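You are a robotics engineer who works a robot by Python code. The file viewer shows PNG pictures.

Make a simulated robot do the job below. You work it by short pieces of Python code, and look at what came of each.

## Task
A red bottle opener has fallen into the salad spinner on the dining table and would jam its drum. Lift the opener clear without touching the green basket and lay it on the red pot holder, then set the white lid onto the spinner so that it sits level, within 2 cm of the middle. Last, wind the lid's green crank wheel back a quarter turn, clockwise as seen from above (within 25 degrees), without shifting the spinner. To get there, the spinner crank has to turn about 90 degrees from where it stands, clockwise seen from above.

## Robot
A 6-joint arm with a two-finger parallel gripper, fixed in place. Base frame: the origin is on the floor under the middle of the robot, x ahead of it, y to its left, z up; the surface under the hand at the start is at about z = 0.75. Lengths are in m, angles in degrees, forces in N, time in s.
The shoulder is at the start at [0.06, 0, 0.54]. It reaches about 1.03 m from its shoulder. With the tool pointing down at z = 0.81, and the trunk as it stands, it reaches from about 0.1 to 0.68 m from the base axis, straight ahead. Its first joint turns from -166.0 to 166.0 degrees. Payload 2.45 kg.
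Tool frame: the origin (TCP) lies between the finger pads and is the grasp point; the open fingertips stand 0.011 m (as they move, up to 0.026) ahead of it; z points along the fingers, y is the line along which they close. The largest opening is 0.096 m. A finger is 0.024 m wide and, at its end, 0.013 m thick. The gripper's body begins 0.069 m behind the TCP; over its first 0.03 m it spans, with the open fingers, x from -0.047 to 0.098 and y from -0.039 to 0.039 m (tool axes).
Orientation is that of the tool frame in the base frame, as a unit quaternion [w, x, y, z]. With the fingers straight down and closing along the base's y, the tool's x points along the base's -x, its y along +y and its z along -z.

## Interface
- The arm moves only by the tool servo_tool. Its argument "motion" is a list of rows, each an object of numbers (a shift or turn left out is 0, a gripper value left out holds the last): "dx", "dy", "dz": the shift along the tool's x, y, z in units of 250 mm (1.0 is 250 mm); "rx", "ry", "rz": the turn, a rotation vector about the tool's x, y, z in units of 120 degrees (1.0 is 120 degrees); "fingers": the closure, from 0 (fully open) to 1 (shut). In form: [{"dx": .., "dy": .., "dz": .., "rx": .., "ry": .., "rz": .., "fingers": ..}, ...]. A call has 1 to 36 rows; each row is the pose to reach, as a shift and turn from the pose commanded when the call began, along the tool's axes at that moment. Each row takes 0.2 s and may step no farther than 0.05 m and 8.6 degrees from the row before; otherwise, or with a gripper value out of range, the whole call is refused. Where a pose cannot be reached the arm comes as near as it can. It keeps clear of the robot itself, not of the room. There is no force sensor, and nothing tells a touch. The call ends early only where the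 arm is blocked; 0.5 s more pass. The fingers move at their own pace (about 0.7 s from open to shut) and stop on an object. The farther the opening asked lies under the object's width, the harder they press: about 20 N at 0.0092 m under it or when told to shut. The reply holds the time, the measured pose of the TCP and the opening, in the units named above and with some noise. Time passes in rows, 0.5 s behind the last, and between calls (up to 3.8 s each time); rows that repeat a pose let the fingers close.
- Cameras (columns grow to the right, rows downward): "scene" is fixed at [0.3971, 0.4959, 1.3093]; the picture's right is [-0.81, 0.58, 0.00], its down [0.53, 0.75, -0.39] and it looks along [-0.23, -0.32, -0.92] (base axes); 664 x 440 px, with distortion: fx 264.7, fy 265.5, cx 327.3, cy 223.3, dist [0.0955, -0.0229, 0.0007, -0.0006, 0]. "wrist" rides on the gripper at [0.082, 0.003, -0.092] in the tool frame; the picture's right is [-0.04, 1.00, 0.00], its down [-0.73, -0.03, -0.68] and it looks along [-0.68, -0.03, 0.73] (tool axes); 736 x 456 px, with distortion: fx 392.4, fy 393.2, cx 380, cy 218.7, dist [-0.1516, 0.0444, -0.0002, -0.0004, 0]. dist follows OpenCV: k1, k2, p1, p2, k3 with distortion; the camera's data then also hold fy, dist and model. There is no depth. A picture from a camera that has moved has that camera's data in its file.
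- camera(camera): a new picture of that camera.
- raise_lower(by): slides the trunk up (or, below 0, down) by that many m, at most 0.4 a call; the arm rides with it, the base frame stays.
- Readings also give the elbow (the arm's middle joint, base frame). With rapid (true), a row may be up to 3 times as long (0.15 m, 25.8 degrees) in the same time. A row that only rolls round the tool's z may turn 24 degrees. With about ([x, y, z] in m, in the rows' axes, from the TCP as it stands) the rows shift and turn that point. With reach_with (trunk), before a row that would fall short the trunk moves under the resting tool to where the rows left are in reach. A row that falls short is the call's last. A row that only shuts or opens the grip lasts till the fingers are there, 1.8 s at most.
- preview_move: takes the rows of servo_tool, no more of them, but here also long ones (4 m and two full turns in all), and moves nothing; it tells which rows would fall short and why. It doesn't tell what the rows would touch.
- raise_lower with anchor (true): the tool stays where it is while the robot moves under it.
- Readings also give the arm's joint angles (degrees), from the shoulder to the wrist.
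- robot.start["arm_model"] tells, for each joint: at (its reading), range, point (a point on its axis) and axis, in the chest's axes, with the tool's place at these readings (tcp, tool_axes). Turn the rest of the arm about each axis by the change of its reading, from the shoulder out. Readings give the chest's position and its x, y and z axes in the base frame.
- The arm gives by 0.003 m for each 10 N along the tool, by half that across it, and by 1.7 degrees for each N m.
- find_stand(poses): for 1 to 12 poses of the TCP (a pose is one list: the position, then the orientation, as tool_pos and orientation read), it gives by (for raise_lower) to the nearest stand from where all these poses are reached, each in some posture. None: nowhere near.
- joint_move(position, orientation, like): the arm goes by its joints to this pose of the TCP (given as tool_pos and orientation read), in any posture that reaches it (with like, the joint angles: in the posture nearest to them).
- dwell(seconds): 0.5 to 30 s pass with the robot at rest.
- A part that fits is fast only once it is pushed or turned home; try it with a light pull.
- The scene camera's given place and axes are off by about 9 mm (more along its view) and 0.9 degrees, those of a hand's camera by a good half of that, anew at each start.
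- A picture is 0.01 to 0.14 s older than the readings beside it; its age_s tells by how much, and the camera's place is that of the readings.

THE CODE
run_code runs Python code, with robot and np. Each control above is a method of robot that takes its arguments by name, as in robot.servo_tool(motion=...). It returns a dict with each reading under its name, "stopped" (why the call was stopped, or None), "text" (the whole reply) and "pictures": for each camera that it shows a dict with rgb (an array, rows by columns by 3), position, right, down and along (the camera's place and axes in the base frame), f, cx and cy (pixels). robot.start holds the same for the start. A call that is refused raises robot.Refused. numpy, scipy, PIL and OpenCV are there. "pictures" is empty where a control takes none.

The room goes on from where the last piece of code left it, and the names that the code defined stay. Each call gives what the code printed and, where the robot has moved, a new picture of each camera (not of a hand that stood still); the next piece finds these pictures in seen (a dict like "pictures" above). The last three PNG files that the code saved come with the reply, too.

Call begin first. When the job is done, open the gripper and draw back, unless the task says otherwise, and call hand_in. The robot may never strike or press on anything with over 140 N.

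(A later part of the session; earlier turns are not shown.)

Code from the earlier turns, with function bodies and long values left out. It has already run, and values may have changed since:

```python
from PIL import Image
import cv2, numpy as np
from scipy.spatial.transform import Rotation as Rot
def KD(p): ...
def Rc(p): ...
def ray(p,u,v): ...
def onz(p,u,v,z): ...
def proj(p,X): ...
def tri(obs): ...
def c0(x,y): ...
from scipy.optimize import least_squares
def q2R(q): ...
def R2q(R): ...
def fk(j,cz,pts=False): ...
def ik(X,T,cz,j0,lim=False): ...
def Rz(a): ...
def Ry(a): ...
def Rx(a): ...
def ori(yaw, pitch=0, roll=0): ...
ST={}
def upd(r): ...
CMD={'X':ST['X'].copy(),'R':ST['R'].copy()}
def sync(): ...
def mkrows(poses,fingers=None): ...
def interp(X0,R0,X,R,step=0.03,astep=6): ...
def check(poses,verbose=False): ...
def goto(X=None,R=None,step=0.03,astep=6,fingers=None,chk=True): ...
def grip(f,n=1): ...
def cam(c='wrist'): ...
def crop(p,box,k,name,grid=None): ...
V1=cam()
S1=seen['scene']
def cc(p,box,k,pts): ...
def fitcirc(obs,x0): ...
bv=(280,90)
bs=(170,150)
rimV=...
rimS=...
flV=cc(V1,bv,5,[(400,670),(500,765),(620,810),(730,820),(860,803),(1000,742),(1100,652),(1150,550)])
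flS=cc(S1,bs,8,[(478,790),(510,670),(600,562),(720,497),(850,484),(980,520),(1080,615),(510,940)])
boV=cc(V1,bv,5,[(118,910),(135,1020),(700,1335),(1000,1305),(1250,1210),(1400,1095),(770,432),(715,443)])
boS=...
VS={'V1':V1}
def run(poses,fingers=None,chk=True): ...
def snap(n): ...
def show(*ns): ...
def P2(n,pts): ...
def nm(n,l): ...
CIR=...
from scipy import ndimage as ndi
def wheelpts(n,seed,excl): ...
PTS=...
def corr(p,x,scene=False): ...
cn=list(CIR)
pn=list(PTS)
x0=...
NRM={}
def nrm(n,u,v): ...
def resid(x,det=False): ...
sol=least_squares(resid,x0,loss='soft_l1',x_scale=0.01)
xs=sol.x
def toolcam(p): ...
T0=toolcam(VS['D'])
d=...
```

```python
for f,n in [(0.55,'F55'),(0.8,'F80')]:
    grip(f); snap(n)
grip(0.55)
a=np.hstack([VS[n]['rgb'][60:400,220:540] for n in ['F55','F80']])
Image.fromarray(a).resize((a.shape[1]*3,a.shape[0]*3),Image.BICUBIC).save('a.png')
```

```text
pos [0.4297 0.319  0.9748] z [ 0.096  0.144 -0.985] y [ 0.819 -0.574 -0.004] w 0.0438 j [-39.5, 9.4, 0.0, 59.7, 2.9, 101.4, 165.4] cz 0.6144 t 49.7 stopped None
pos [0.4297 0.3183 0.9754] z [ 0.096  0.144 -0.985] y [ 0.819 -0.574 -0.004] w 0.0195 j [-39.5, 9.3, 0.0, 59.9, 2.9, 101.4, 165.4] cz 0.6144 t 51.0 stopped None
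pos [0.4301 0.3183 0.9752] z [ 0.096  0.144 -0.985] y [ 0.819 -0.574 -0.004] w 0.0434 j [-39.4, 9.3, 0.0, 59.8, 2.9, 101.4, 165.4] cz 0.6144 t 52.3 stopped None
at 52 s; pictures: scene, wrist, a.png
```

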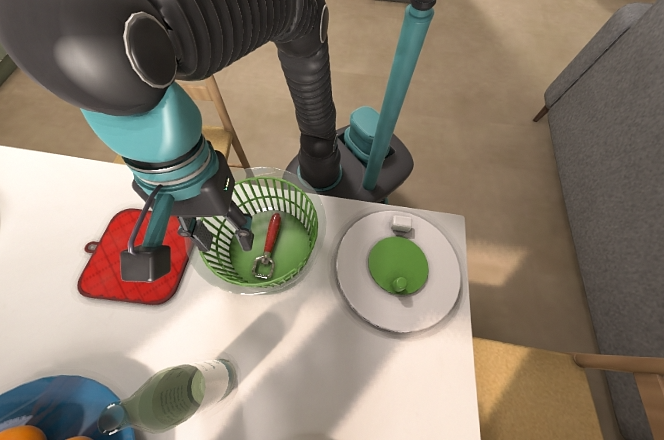

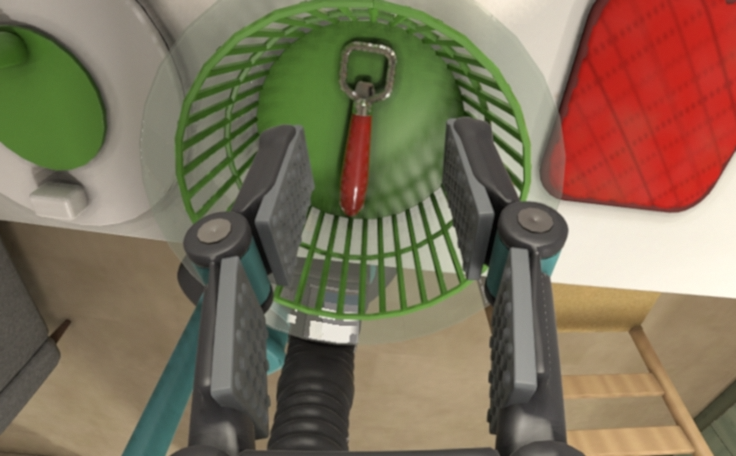

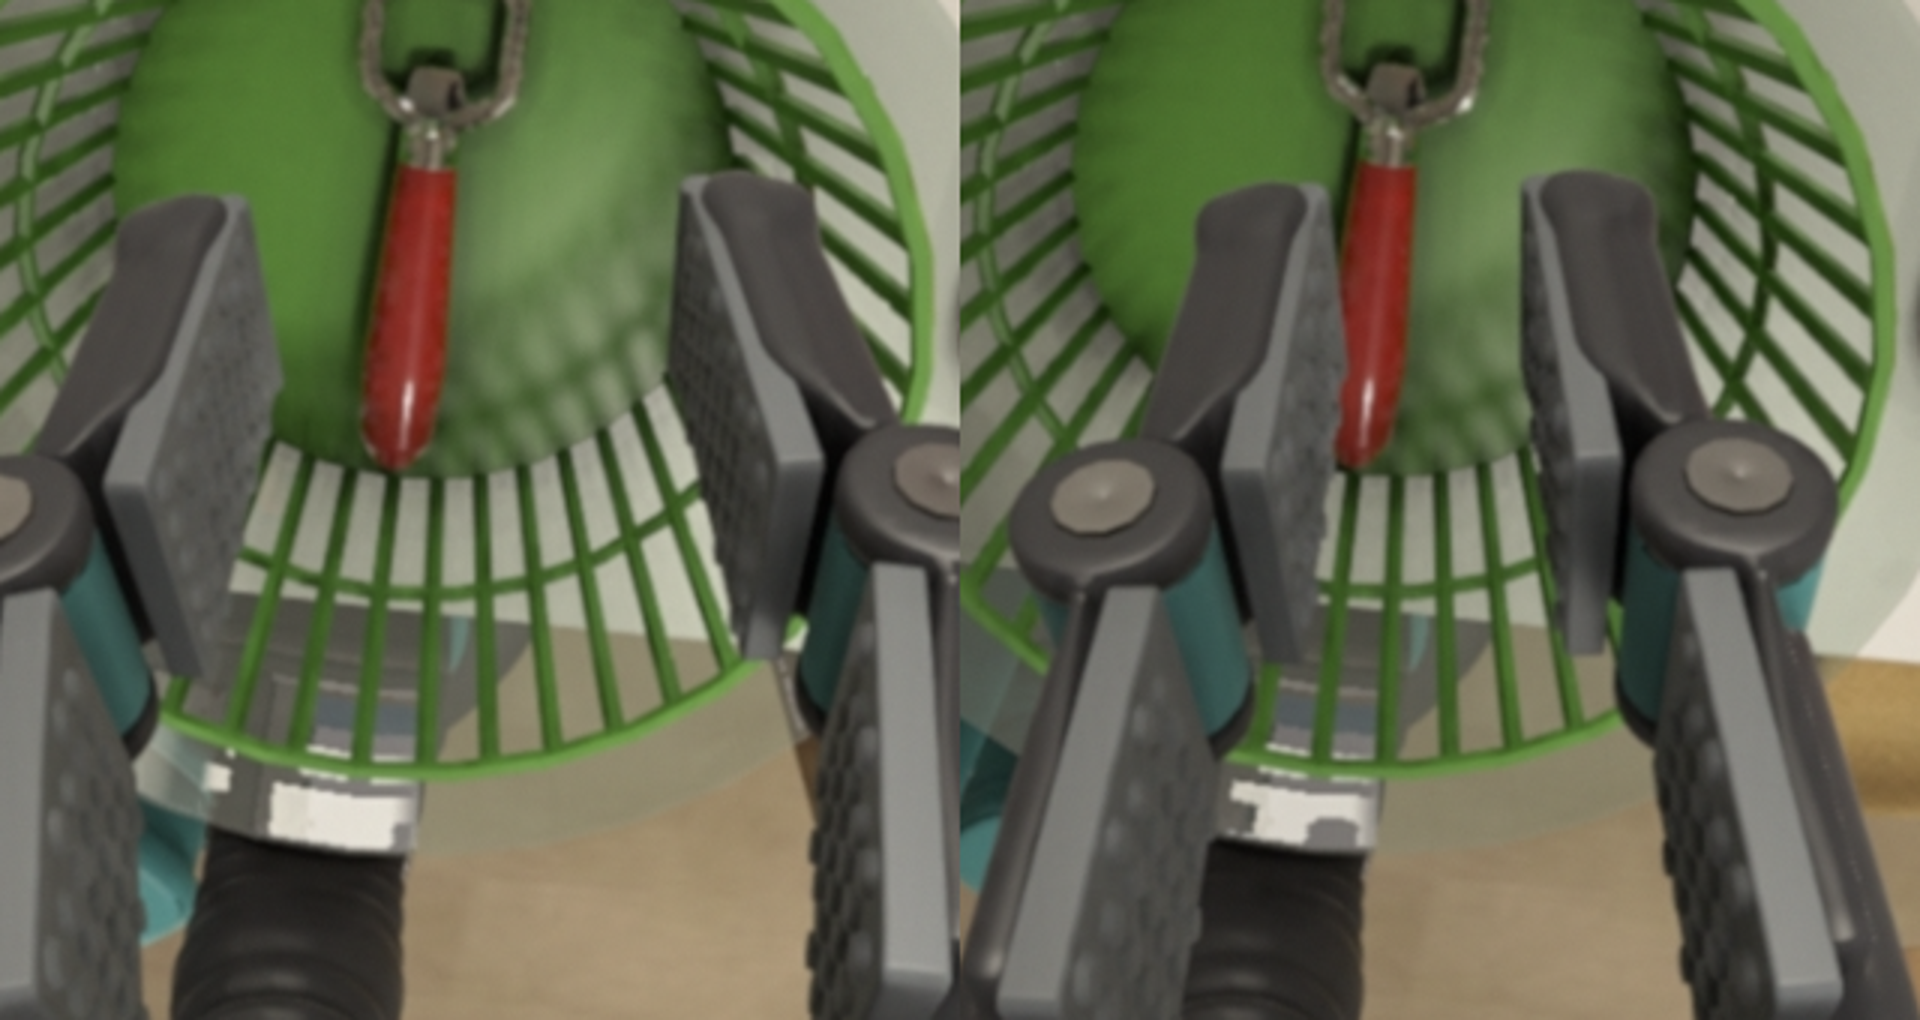

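```python
wn=['V1','E','A','B','L1','L2','L3','L4','C','D','F55','F80']
Tm=dict(T0);Tm['position']=np.mean([toolcam(VS[n])['position'] for n in wn],0)
Tm['right'],Tm['down'],Tm['along']=Rot.from_matrix([Rc(toolcam(VS[n])) for n in wn]).mean().as_matrix().T
print(Tm['position'],Tm['right'],Tm['down'],Tm['along'])
def f3(x,y,off=0): return (220+(x-off+.5)/3-.5,60+(y+.5)/3-.5)
FING=[(0,.048,[(40+832/5-.4,130+140/5-.4),(40+947/5-.4,130+432/5-.4),(510+187/5-.4,120+128/5-.4),(510+98/5-.4,120+442/5-.4)]),
(1,.0216,[f3(245,200),f3(282,385),f3(683,185),f3(667,372)]),
(2,.0096,[f3(1325,187,960),f3(1347,372,960),f3(1523,180,960),f3(1523,365,960)])]
def setup():
    global vn,cn,pn
    cn=list(CIR);pn=list(PTS)
    vn=sorted({o[0] for l in list(CIR.values())+list(PTS.values()) for o in l}-{'S'})
def cams(x):
    b=12+4*len(cn)+3*len(pn)+5
    C={'S':corr(VS['S'],x[6:12])}
    for i,n in enumerate(vn): C[n]=corr(VS[n],x[:6]+x[b+6*i:b+6*i+6])
    return C
def resid2(x,det=False):
    C=cams(x);RR={n:Rc(C[n]) for n in C};out={}
    for i,k in enumerate(cn):
        c=x[12+4*i:16+4*i];L=CIR[k]
        o=np.array([C[n]['position'] for n,_,_ in L]);m=np.array([nrm(*l) for l in L]);R=np.array([RR[n] for n,_,_ in L]);f=np.array([C[n]['f'] for n,_,_ in L])
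        d=np.einsum('nij,nj->ni',R,m);X=o+d*((c[2]-o[:,2])/d[:,2])[:,None]
        a=X-c[:3];a/=np.linalg.norm(a,axis=1)[:,None];Xc=c[:3]+a*c[3];t=np.c_[-a[:,1],a[:,0],0*a[:,0]]
        nn=np.einsum('nji,nj->ni',R,np.cross(Xc-o,t));out[k]=(nn*m).sum(1)/np.hypot(nn[:,0],nn[:,1])*f*WT.get(k,1)
    for i,k in enumerate(pn):
        X=x[12+4*len(cn)+3*i:][:3];e=[]
        for n,u,v in PTS[k]:
            Y=RR[n].T@(X-C[n]['position']);e+=list((Y[:2]/Y[2]-nrm(n,u,v)[:2])*C[n]['f'])
        out[k]=np.array(e)*WT.get(k,1)
    b=12+4*len(cn)+3*len(pn);fz=x[b:b+3];fw=x[b+3];fy=x[b+4]
    T=corr(Tm,x[:6]);RT=Rc(T);e=[]
    for i,h,uv in FING:
        for (sx,sy),(u,v) in zip([(1,-1),(-1,-1),(1,1),(-1,1)],uv):
            Y=RT.T@(np.array([sx*fw,sy*(h+fy),fz[i]])-T['position']);e+=list((Y[:2]/Y[2]-nrm('D',u,v)[:2])*392)
    out['fing']=np.array(e)
    if det: return out
    pv=x[b+5:].reshape(-1,6)/[.0008,.0008,.0008,.002,.002,.002]
    return np.r_[np.concatenate(list(out.values())),x[:3]/0.02,x[3:6]/0.01,x[6:9]/0.012,x[9:12]/0.015,(fz[0]-0.0105)/0.0005,(fw-.012)/.0005,fy/.001,pv.ravel()]
WT={'wheel':.5,'end':.4,'neck':.6,'knob':.7}
setup()
x1=np.r_[xs,.011,.023,.025,.012,0,np.zeros(6*len(vn))]
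def solve(x1):
    global sol,xs2
    sol=least_squares(resid2,x1,loss='soft_l1',x_scale=0.01,max_nfev=30);x=xs2=sol.x
    sd=np.sqrt(np.diag(np.linalg.inv(sol.jac.T@sol.jac)))
    print('hand',x[:3],np.degrees(x[3:6]),'scene',x[6:9],np.degrees(x[9:12]), 'cam in tool',corr(Tm,x[:6])['position'])
    d=resid2(x,True)
    for i,k in enumerate(cn): print(k,x[12+4*i:16+4*i],d[k].std().round(2),sd[12+4*i:16+4*i])
    for i,k in enumerate(pn): print(k,x[12+4*len(cn)+3*i:][:3],d[k].round(1))
    b=12+4*len(cn)+3*len(pn);print('fing',x[b:b+5],sd[b:b+5],d['fing'].round(1))
solve(x1)
```

```text
[ 0.0819  0.0033 -0.0929] [-0.0401  0.9992  0.    ] [-0.7335 -0.0294 -0.679 ] [-0.6785 -0.0272  0.7341]
hand [0.0009 0.0005 0.0159] [-0.0217  0.1226  0.2298] scene [0.0055 0.0023 0.0005] [0.2894 0.6004 0.0195] cam in tool [ 0.0707  0.0037 -0.0815]
rim [0.383  0.2836 0.8668 0.1028] 0.81 [0.0005 0.0005 0.0009 0.0003]
floor [0.383  0.2839 0.7618 0.0847] 0.64 [0.0006 0.0006 0.0016 0.0005]
bowl [0.3831 0.2835 0.879  0.1193] 0.96 [0.0005 0.0005 0.001  0.0004]
lid [0.1921 0.474  0.7681 0.1247] 1.35 [0.0006 0.0006 0.0015 0.0006]
wheel [0.1918 0.4743 0.7748 0.0599] 1.02 [0.0006 0.0006 0.0012 0.0003]
neck [0.3965 0.297  0.7732] [-0.1  1.3  0.1 -0.7 -1.1  1.3  0.1 -1.4  0.6 -0.5 -0.2  0.5]
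tip [0.4312 0.3318 0.767 ] [ 0.1  1.1 -0.2 -0.9  1.8  0.5  0.6 -0.1  0.5 -0.8  0.  -0.1 -0.1 -0.1]
end [0.3334 0.2342 0.7778] [-0.1 -0.1 -0.4  0.5 -0.7 -0.4 -0.5 -0.1 -0.1 -0.1]
loop [0.6767 0.0712 0.7535] [-0.2  0.4  0.4 -0.  -0.2 -0.3  0.3 -0.2]
corner [-0.0179  0.4756  0.7469] [-0.4  0.4 -0.4 -0.9 -0.6  0.5 -2.5  0.5 -1.6  0.2]
knob [0.2236 0.5059 0.8094] [ 0.5  0.1 -0.3  0.8 -0.6  0.4 -1.5 -0.9  0.6 -0.1 -1.   0.7  0.4  0.2]
fing [0.0105 0.0244 0.0261 0.0118 0.0005] [0.0005 0.0007 0.0007 0.0001 0.0002] [-0.9 -0.6 -0.   1.9 -0.2 -1.2  0.4 -0.3  0.8  0.8  0.  -0.1 -0.2  0.
  0.4 -0.3  0.2  0.3 -0.  -0.3 -0.1  0.  -0.3 -0. ]
at 52 s; pictures: none, as the robot has not moved
```

```python
HE=xs2[:6].copy();SE=xs2[6:12].copy()
def W(p): return corr(p,HE)
def SC(p): return corr(p,SE)
Rg=ori(-130.5,-4)
for z in [.95,.88,.82,.793]: print(ik(np.array([0.3735,0.274,z]),Rg,ST['cz'],ST['j']))
goto([0.3735,0.274,0.95],Rg,step=.02); snap('G0')
goto([0.3735,0.274,0.875],Rg,step=.015); snap('G1')
show('G1')
```

```text
(array([-40.8,   0.2,   0. ,  74.4,   0.6, 101.5, 171.5]), 0.0)
(array([-40.8,  -2.6,   0. ,  88.2,   0.6,  90.4, 171.4]), 0.0)
(array([-40.8,  -3.4,   0. ,  98. ,   0.6,  81.4, 171.3]), 0.0)
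(array([-40.8,  -3.4,   0. , 102. ,   0.6,  77.4, 171.2]), 0.0)
pos [0.3727 0.2731 0.9487] z [ 0.042  0.057 -0.997] y [ 0.756 -0.655 -0.005] w 0.0434 j [-40.7, -0.1, 0.0, 75.0, 0.9, 101.0, 171.8] cz 0.6144 t 53.9 stopped None
pos [0.3733 0.2738 0.8749] z [ 0.042  0.057 -0.997] y [ 0.756 -0.655 -0.005] w 0.0434 j [-40.6, -2.9, 0.0, 89.5, 0.8, 89.5, 171.6] cz 0.6144 t 56.2 stopped None
at 57 s; pictures: scene, wrist, G1.png
```

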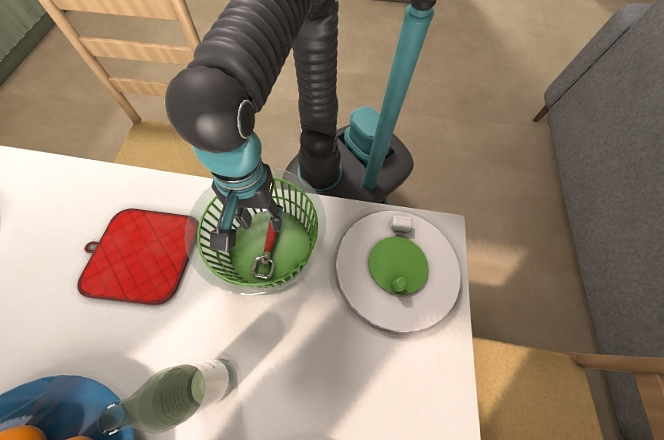

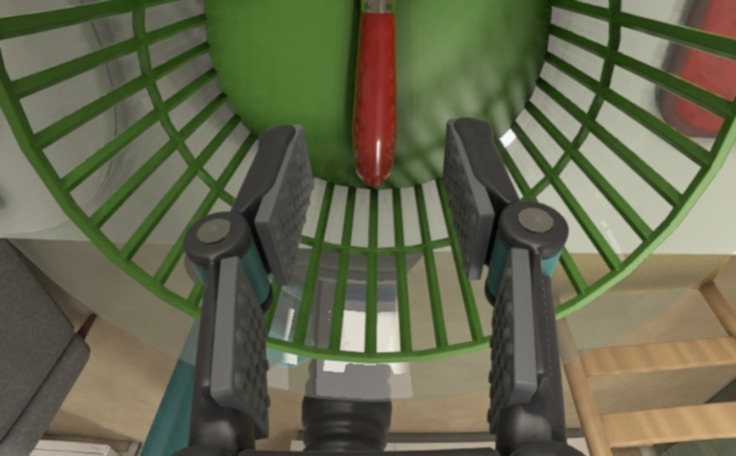

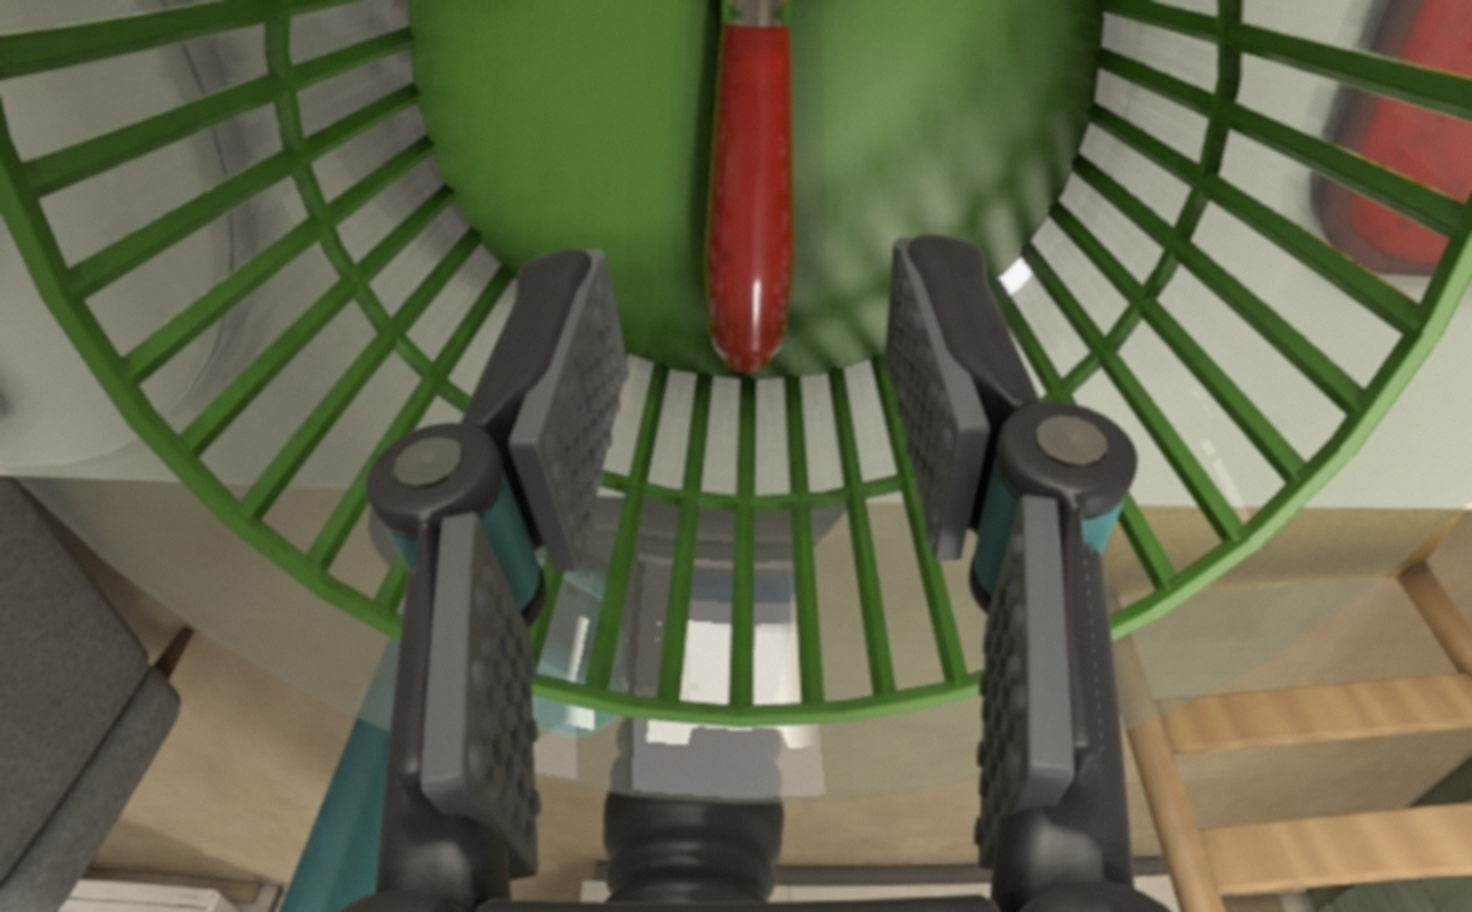

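```python
goto([0.3735,0.274,0.825],Rg,step=.012); snap('G2')
def overlay(p,name,circs=[],pts=[],k=2):
    im=cv2.resize(p['rgb'],None,fx=k,fy=k,interpolation=cv2.INTER_CUBIC).copy()
    a=np.radians(np.arange(0,360,3))
    for c in circs:
        X=np.c_[c[0]+c[3]*np.cos(a),c[1]+c[3]*np.sin(a),c[2]+0*a]
        Y=(X-p['position'])@Rc(p);ok=(Y[:,2]>0.02)&(np.hypot(Y[:,0],Y[:,1])<1.5*Y[:,2])
        if ok.any():
            for u,v in proj(p,X[ok]): cv2.circle(im,(int(round((u+.5)*k-.5)),int(round((v+.5)*k-.5))),2,(0,0,255),-1)
    for X in pts:
        u,v=proj(p,X)[0];cv2.circle(im,(int((u+.5)*k),int((v+.5)*k)),4,(255,255,0),-1)
    Image.fromarray(im).save(name)
BC=[xs2[12:16],xs2[16:20],xs2[20:24]]
overlay(W(VS['G1']),'G1.png',BC,[[0.3965,0.297,0.7732],[0.3334,0.2342,0.7778]])
overlay(W(VS['G2']),'G2.png',BC,[[0.3965,0.297,0.7732],[0.3334,0.2342,0.7778]])
crop(cam('scene'),(170,130,340,305),6,'b.png')
```

```text
pos [0.3723 0.2735 0.825 ] z [ 0.042  0.057 -0.997] y [ 0.756 -0.655 -0.005] w 0.0434 j [-40.7, -3.7, 0.0, 97.7, 0.9, 82.0, 171.5] cz 0.6144 t 58.4 stopped None
at 59 s; pictures: scene, wrist, G1.png, G2.png, b.png
```

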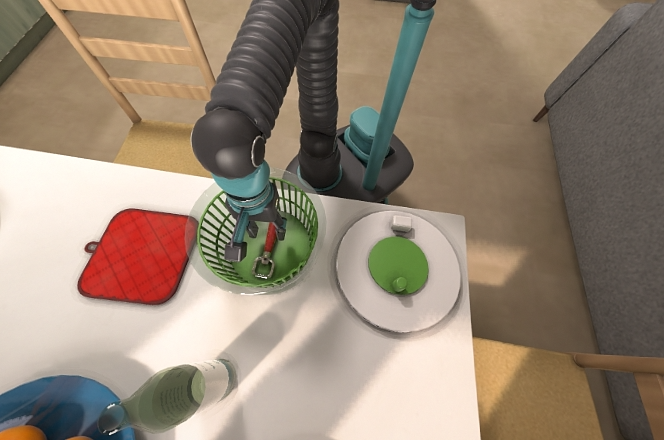

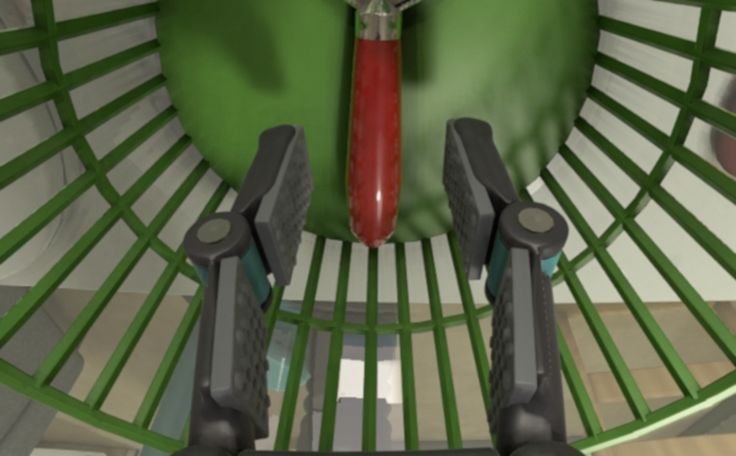

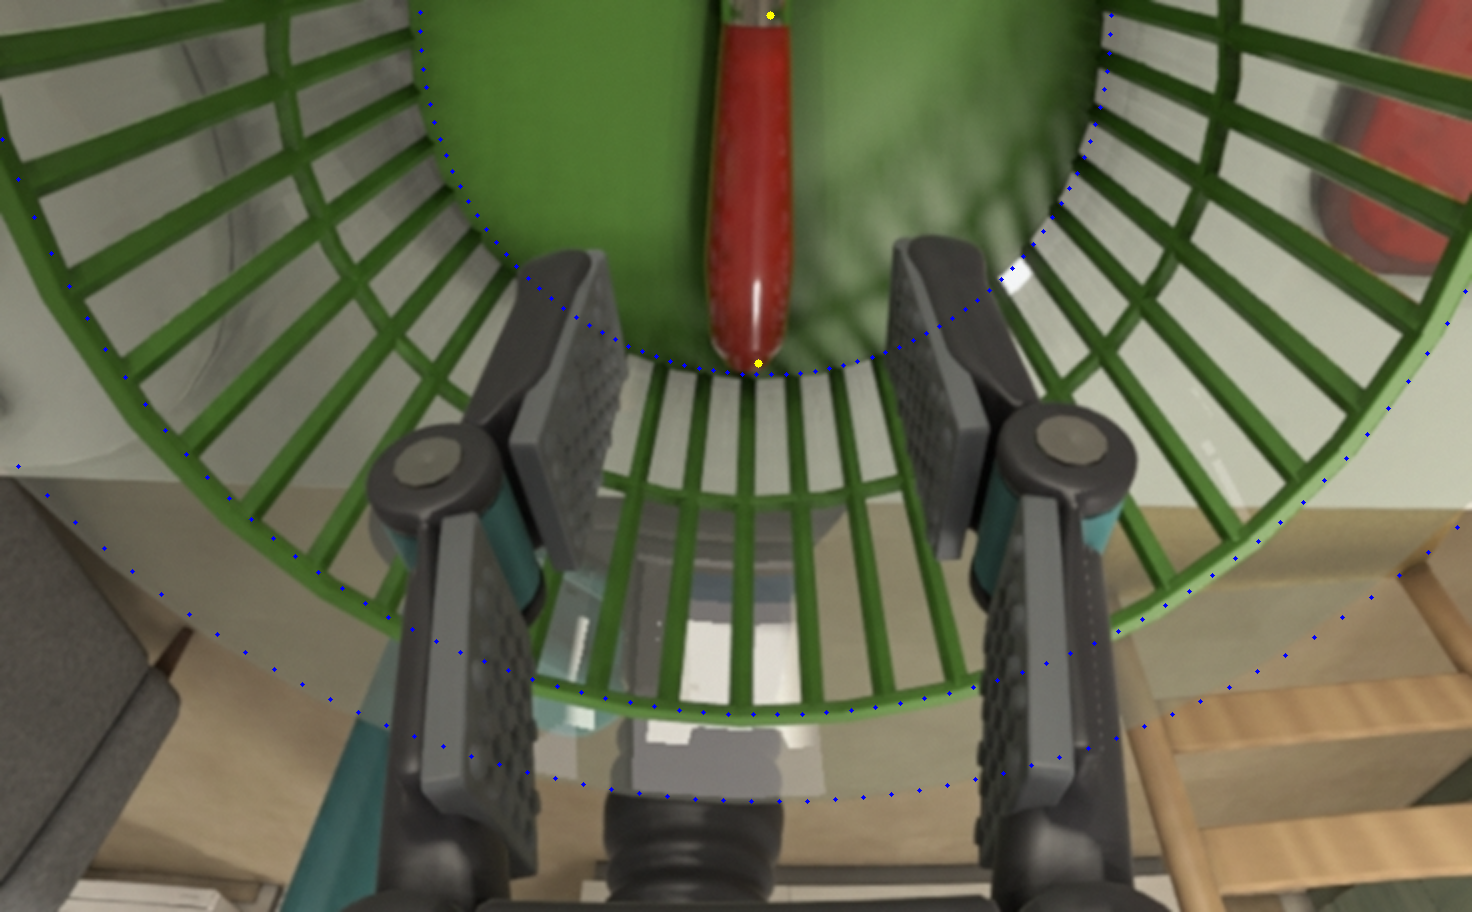

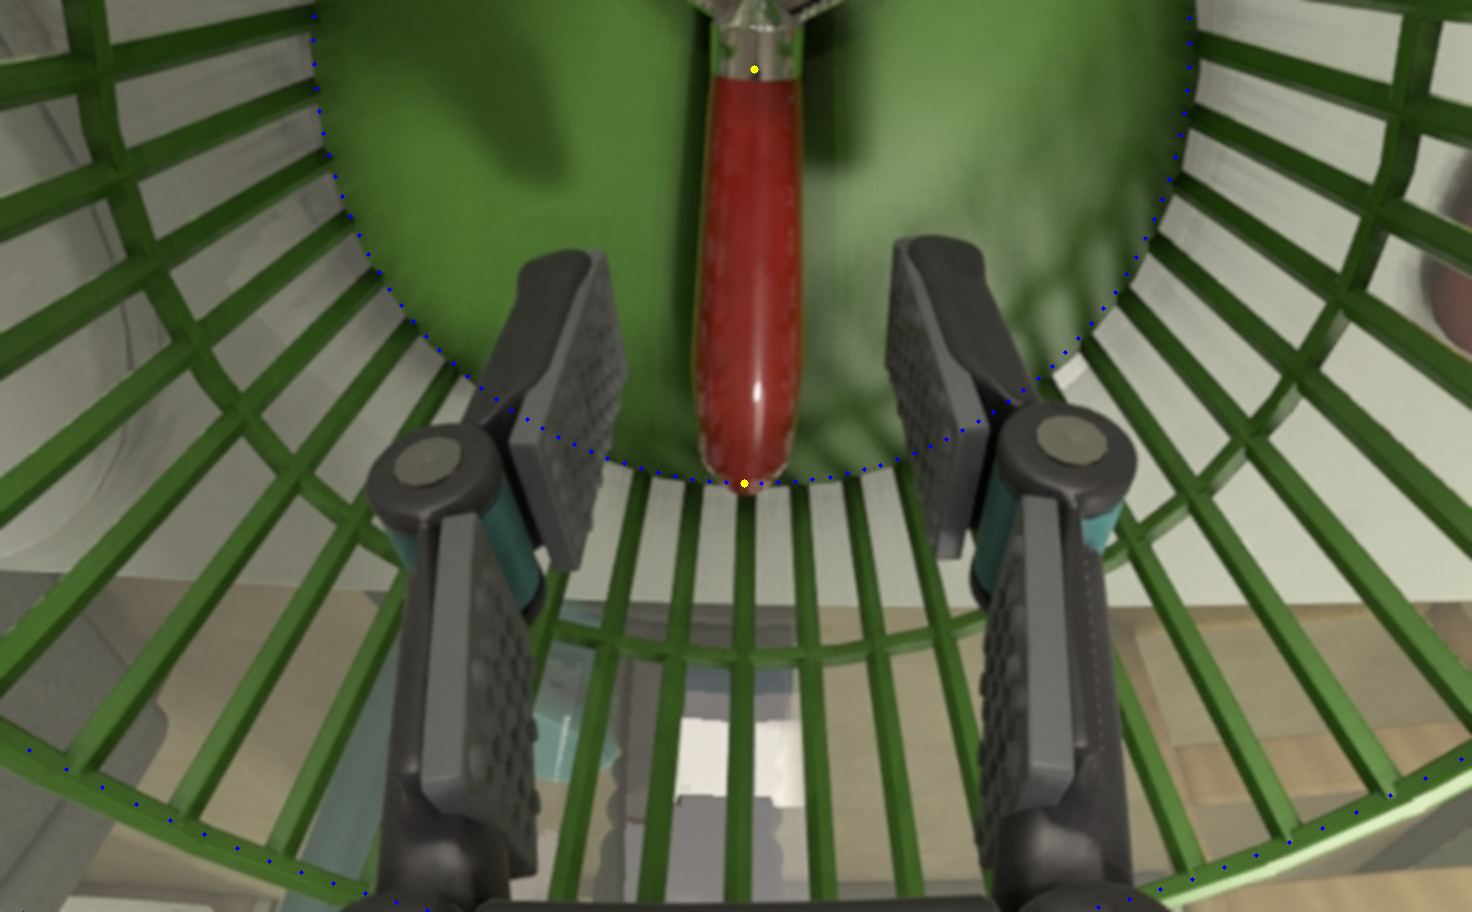

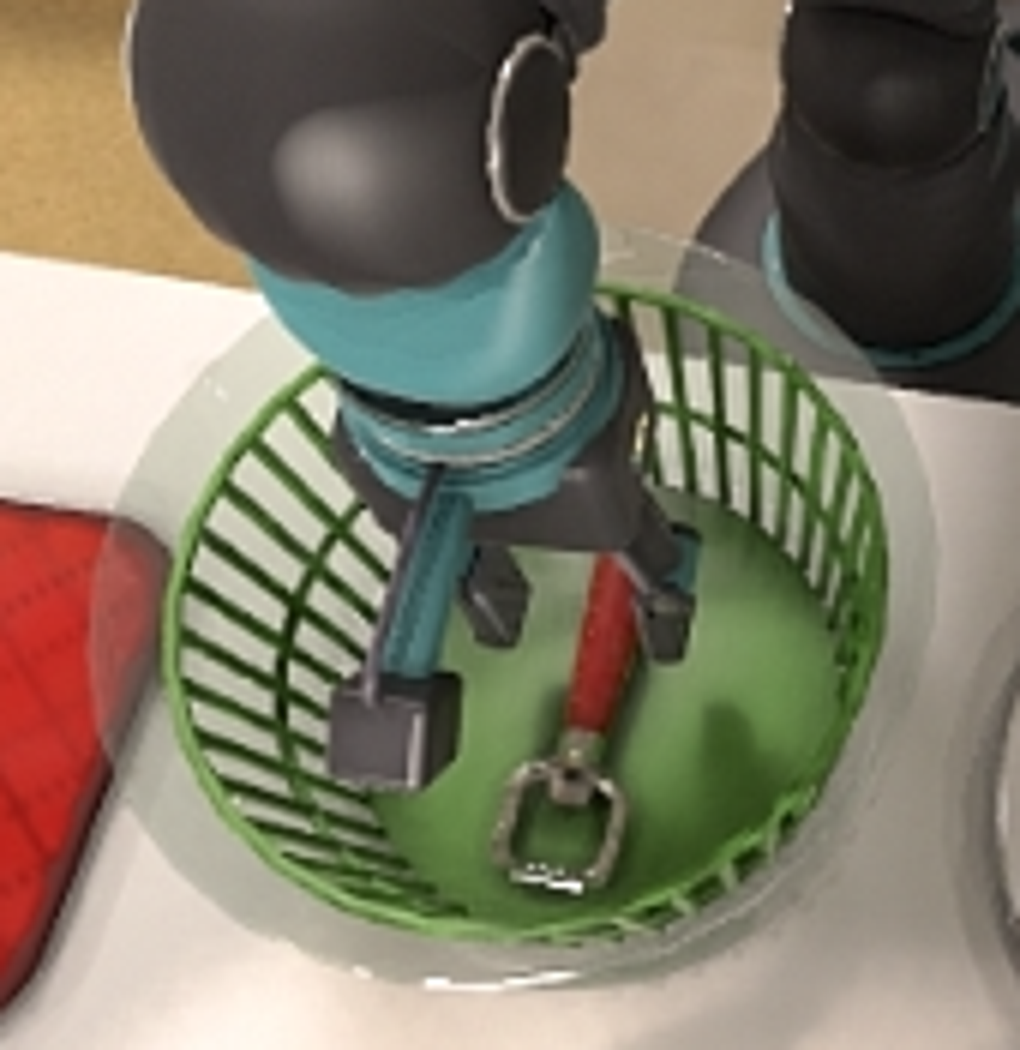

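```python
CIR['floor']+=P2('G1',[(411,15),(418,115),(441,172),(470,222),(500,260),(640,359),(682,371),(725,376),(770,377),(815,372),(858,362),(1040,227),(1066,185),(1086,140),(1099,85),(1102,25)])
CIR['floor']+=P2('G2',[(311,50),(320,125),(339,185),(364,243),(398,298),(436,348),(620,463),(665,477),(718,485),(772,486),(825,481),(878,468),(1062,360),(1105,315),(1140,262),(1168,205),(1187,145),(1197,80)])
CIR['rim']+=P2('G1',[(5,185),(55,290),(140,410),(230,510),(340,600),(600,700),(740,715),(880,706),(1160,607),(1290,510),(1400,380),(1460,265)])
PTS['neck']+=P2('G1',[(757,26)])+P2('G2',[(757,80)])
def resolve():
    old={n:xs2[len(xs2)-6*len(vn)+6*i:][:6] for i,n in enumerate(vn)};head=xs2[:len(xs2)-6*len(vn)]
    setup();solve(np.r_[head,np.concatenate([old.get(n,np.zeros(6)) for n in vn])])
resolve()
HE=xs2[:6].copy();SE=xs2[6:12].copy()
p=W(VS['G2'])
for (a,b) in [((713,85),(799,85)),((705,200),(802,200)),((698,300),(802,300)),((697,380),(800,380))]:
    A=onz(p,a[0]/2,a[1]/2,.772);B=onz(p,b[0]/2,b[1]/2,.772);print((A+B)/2,np.linalg.norm(A-B), Rg.T@((A+B)/2-VS['G2']['X']))
```

```text
hand [0.0009 0.0004 0.0159] [-0.0906  0.1138  0.227 ] scene [0.0053 0.0026 0.0005] [0.3496 0.6159 0.0565] cam in tool [ 0.0708  0.0038 -0.0815]
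rim [0.3829 0.2836 0.8671 0.1027] 0.96 [0.0004 0.0004 0.0008 0.0003]
floor [0.3828 0.2839 0.7625 0.0848] 0.71 [0.0005 0.0005 0.0012 0.0005]
bowl [0.383  0.2835 0.8795 0.1192] 0.95 [0.0005 0.0005 0.0009 0.0004]
lid [0.1922 0.4739 0.7686 0.1245] 1.36 [0.0006 0.0006 0.0014 0.0005]
wheel [0.1919 0.4742 0.7752 0.0598] 1.02 [0.0006 0.0006 0.0012 0.0002]
neck [0.3954 0.2963 0.7755] [ 0.7  1.9  0.3 -0.9 -1.8  1.5 -0.2 -0.2  1.1 -0.3 -0.2  0.1  0.5 -0.1
 -0.  -0.6]
tip [0.431  0.3317 0.7676] [ 0.1  1.2 -0.2 -1.   1.8  0.4  0.6 -0.1  0.6 -0.8  0.  -0.1 -0.2 -0.1]
end [0.3333 0.2342 0.7784] [-0.1 -0.1 -0.4  0.5 -0.7 -0.4 -0.5 -0.2 -0.1 -0.1]
loop [0.6758 0.0715 0.7546] [-0.2  0.5  0.4 -0.  -0.2 -0.3  0.3 -0.4]
corner [-0.0175  0.4755  0.7476] [-0.5  0.4 -0.3 -0.8 -0.6  0.5 -2.5  0.4 -1.9  0. ]
knob [0.2236 0.5058 0.8099] [ 0.5  0.1 -0.3  0.8 -0.6  0.5 -1.5 -0.8  0.6 -0.1 -0.9  0.7  0.3  0. ]
fing [0.0105 0.0243 0.0261 0.0119 0.0005] [0.0005 0.0007 0.0007 0.0001 0.0002] [-1.  -0.5 -0.   1.9 -0.2 -1.1  0.4 -0.3  0.8  0.8  0.  -0.1 -0.2  0.
  0.4 -0.3  0.2  0.3 -0.  -0.3 -0.1  0.  -0.3 -0. ]
[0.3947 0.2945 0.772 ] 0.014791975023541818 [0.0268 0.0033 0.0553]
[0.3799 0.2796 0.772 ] 0.01805634275347761 [0.0059 0.0018 0.0538]
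[0.3648 0.2648 0.772 ] 0.02094652805493851 [-0.0151 -0.0001  0.0524]
[0.3511 0.2509 0.772 ] 0.022273110208923457 [-0.0345 -0.0015  0.051 ]
at 59 s; pictures: none, as the robot has not moved
```

```python
goto([0.3745,0.2737,0.803],Rg,step=.006)
goto([0.3745,0.2737,0.7942],Rg,step=.003); snap('G3'); print(VS['G3']['X'])
overlay(W(VS['G3']),'G3.png',[xs2[16:20]])
crop(cam('scene'),(170,130,340,305),6,'b.png')
```

```text
pos [0.3755 0.2737 0.802 ] z [ 0.042  0.057 -0.997] y [ 0.756 -0.655 -0.005] w 0.0434 j [-40.6, -3.5, 0.0, 100.8, 0.9, 78.6, 171.4] cz 0.6144 t 60.6 stopped None
pos [0.3735 0.2738 0.7938] z [ 0.042  0.057 -0.997] y [ 0.756 -0.655 -0.005] w 0.0434 j [-40.6, -3.5, 0.0, 102.0, 0.9, 77.4, 171.4] cz 0.6144 t 61.8 stopped None
[0.3735 0.2738 0.7939]
at 62 s; pictures: scene, wrist, G3.png, b.png
```

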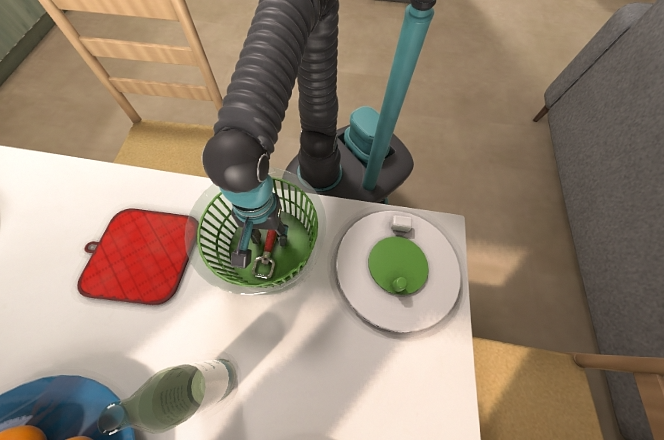

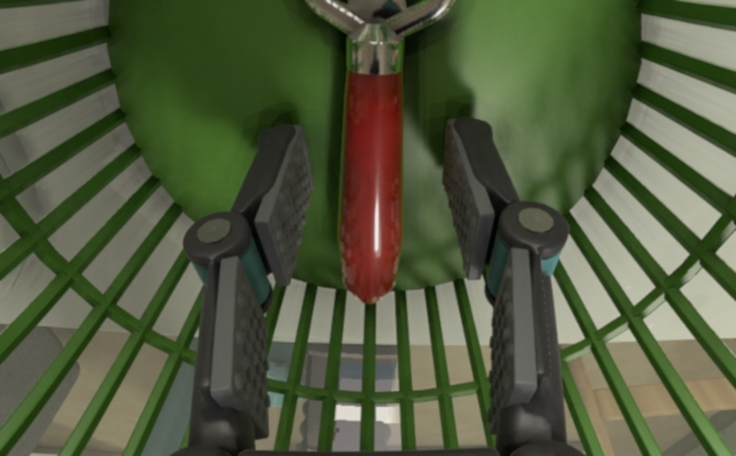

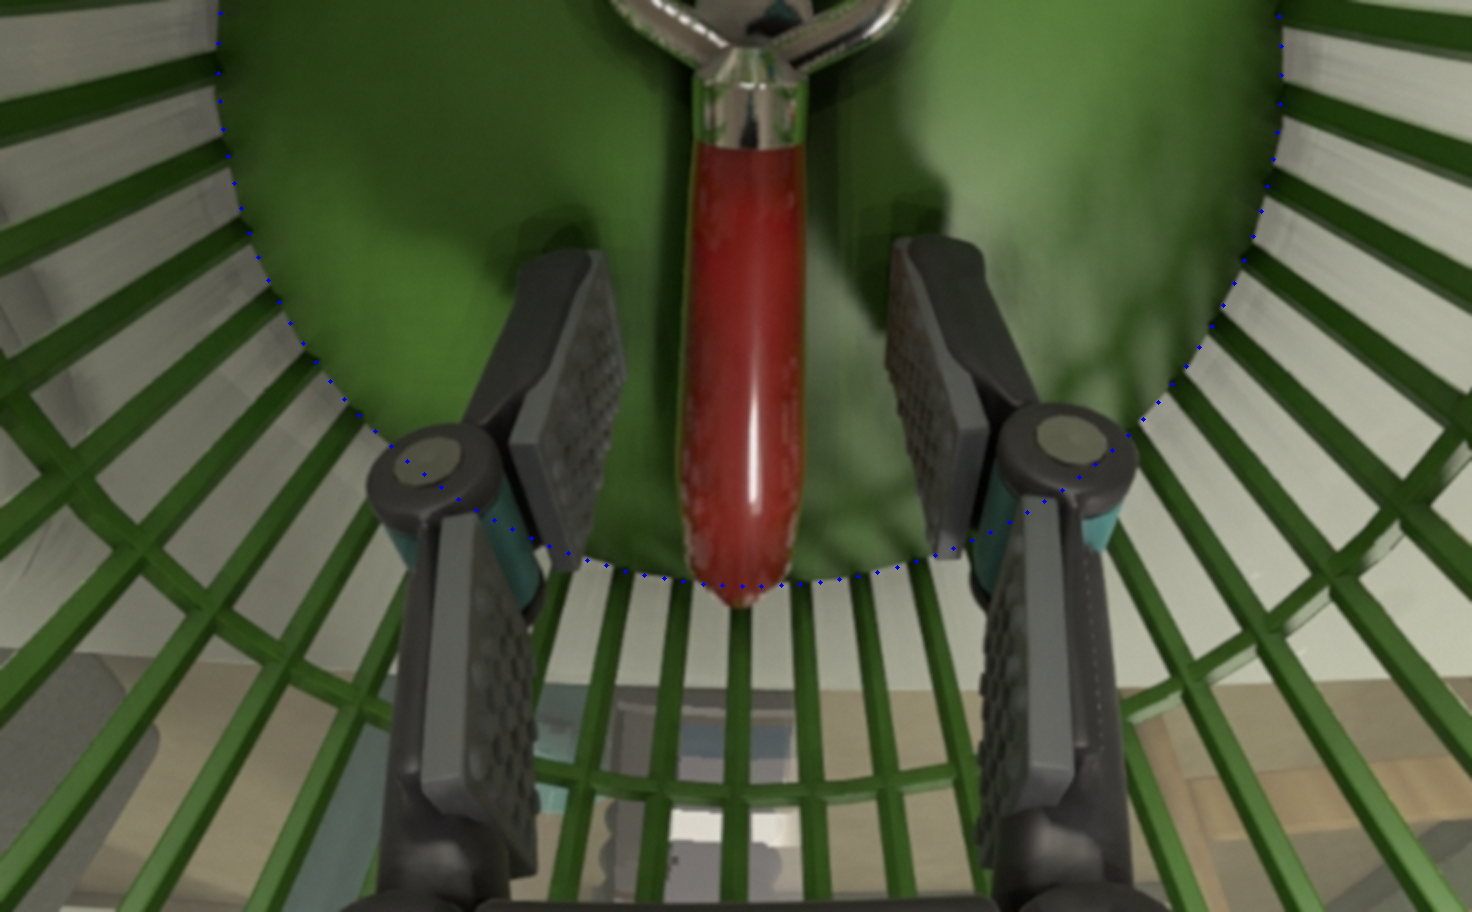

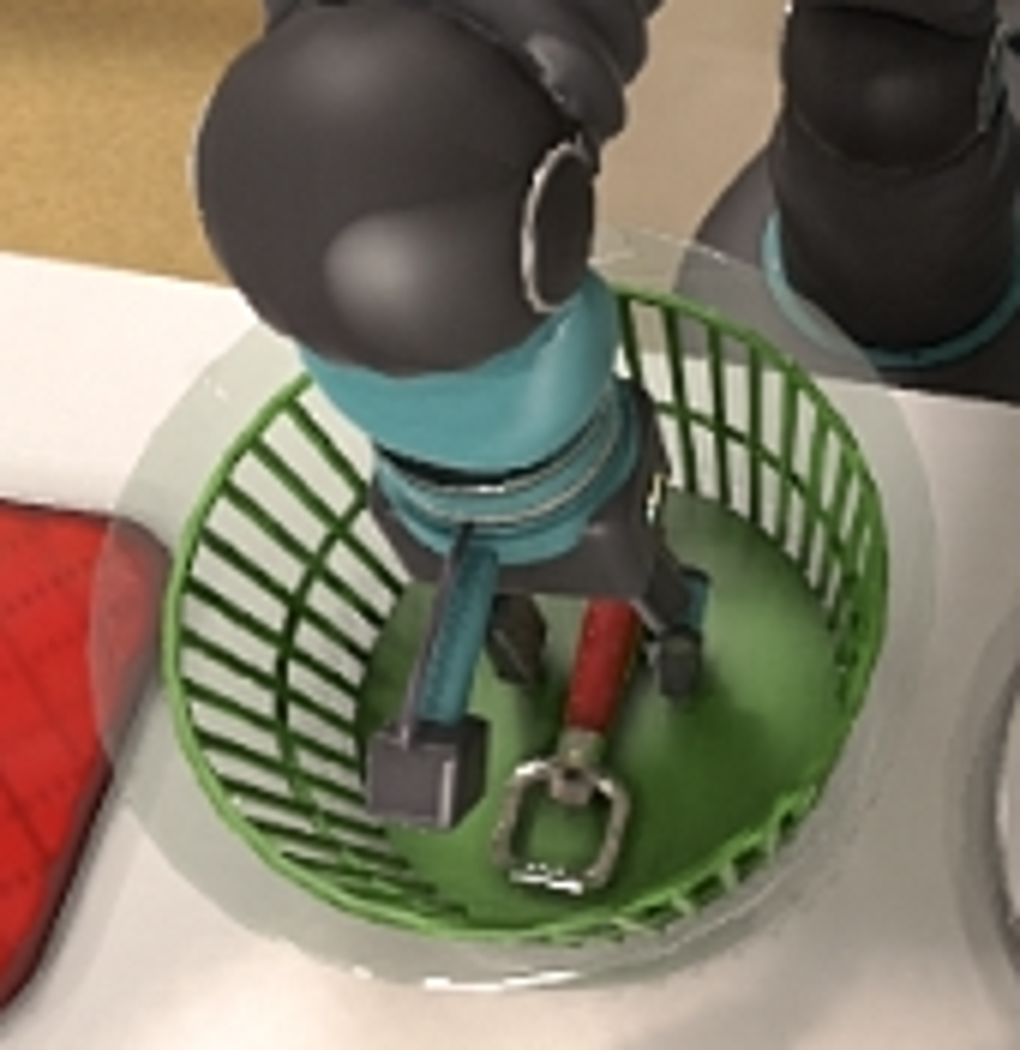

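```python
goto(CMD['X']-0.001*Rg[:,1],Rg)
grip(0.72); grip(0.80); grip(0.92); snap('G4'); show('G4')
```

```text
pos [0.3743 0.2737 0.793 ] z [ 0.042  0.057 -0.997] y [ 0.756 -0.655 -0.005] w 0.0434 j [-40.7, -3.5, 0.0, 102.1, 0.9, 77.4, 171.5] cz 0.6144 t 62.8 stopped None
pos [0.3743 0.2738 0.7929] z [ 0.042  0.057 -0.997] y [ 0.756 -0.655 -0.005] w 0.0265 j [-40.8, -3.5, 0.0, 102.1, 0.8, 77.4, 171.6] cz 0.6144 t 63.6 stopped None
pos [0.3744 0.274  0.7928] z [ 0.042  0.057 -0.997] y [ 0.756 -0.655 -0.005] w 0.0202 j [-40.8, -3.5, 0.0, 102.1, 0.8, 77.4, 171.6] cz 0.6144 t 64.4 stopped None
pos [0.3748 0.2739 0.7927] z [ 0.042  0.057 -0.997] y [ 0.756 -0.655 -0.005] w 0.0202 j [-40.7, -3.4, 0.0, 102.0, 0.8, 77.4, 171.5] cz 0.6144 t 65.3 stopped None
at 66 s; pictures: scene, wrist, G4.png
```

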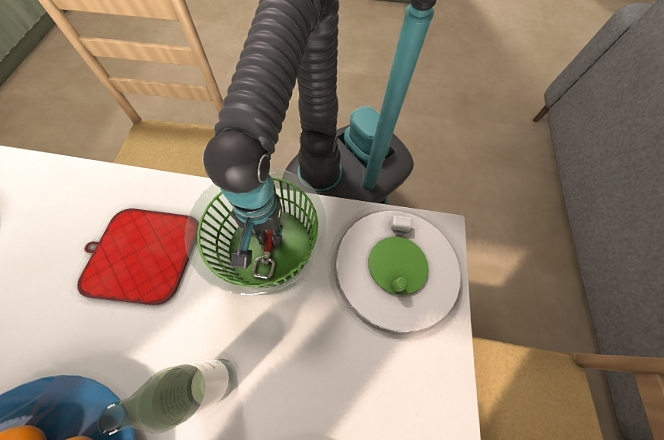

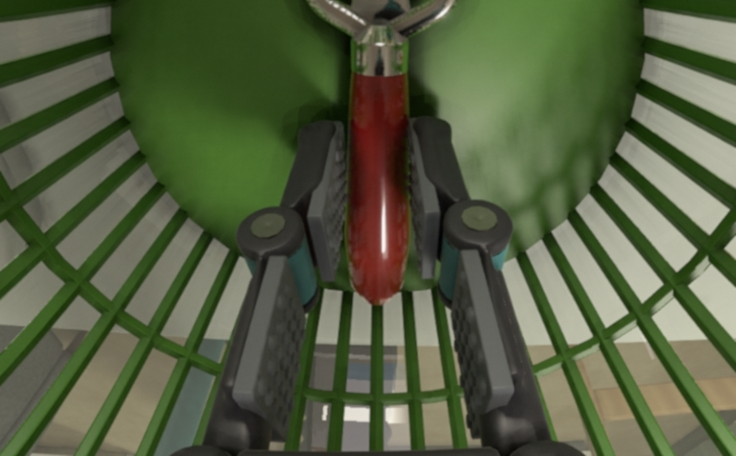

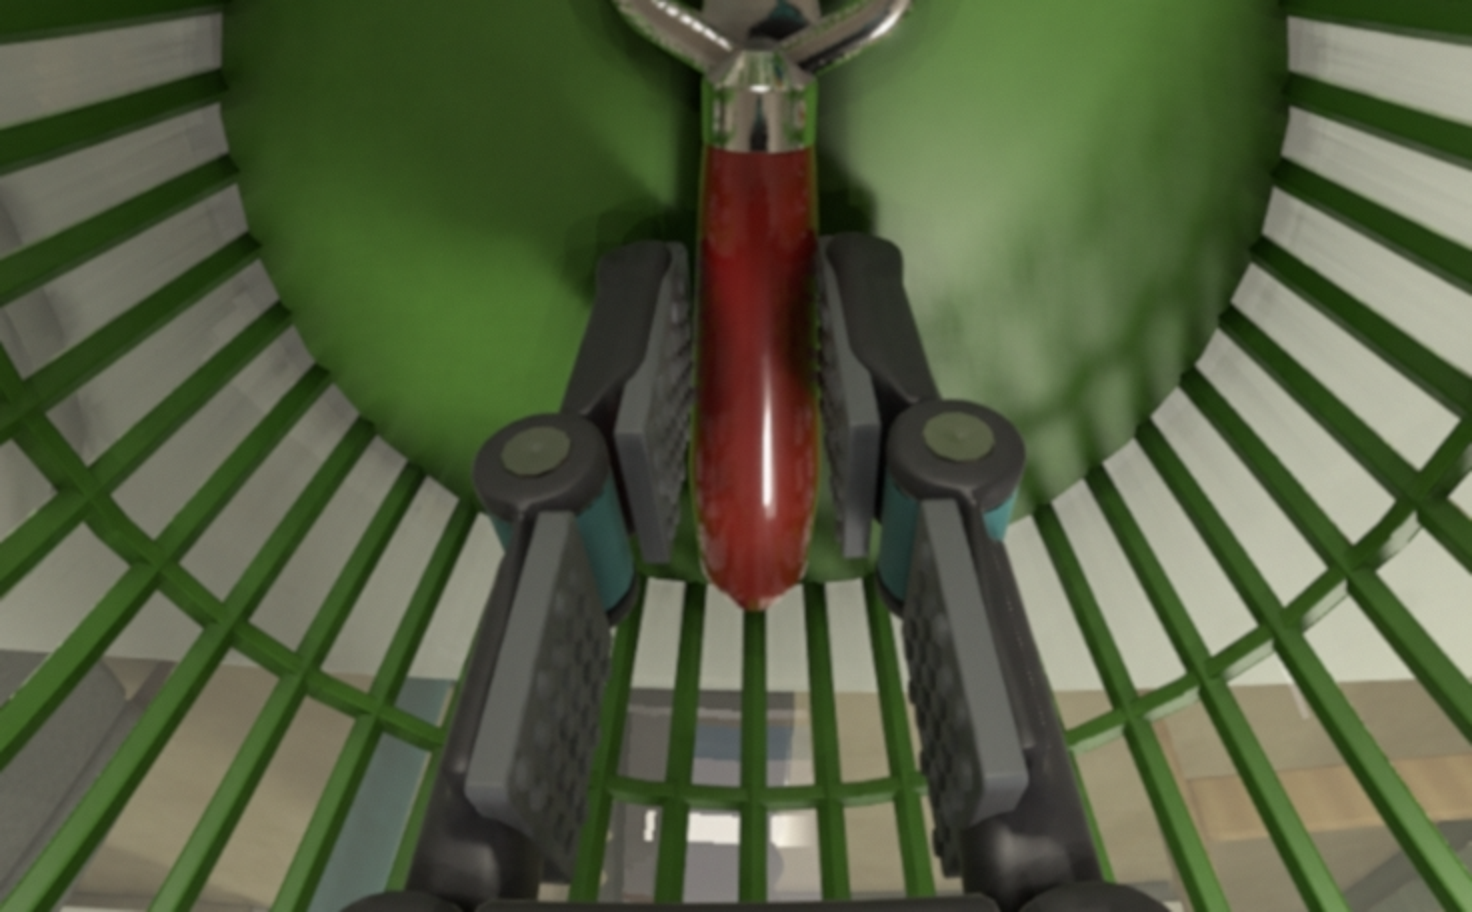

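```python
goto(CMD['X']+[0,0,0.02],Rg,step=.005); snap('G5'); show('G5')
crop(cam('scene'),(170,130,340,305),6,'b.png')
```

```text
pos [0.3737 0.2737 0.8138] z [ 0.042  0.057 -0.997] y [ 0.756 -0.655 -0.005] w 0.0202 j [-40.8, -3.5, 0.0, 99.1, 0.8, 80.4, 171.6] cz 0.6144 t 67.5 stopped None
at 68 s; pictures: scene, wrist, G5.png, b.png
```

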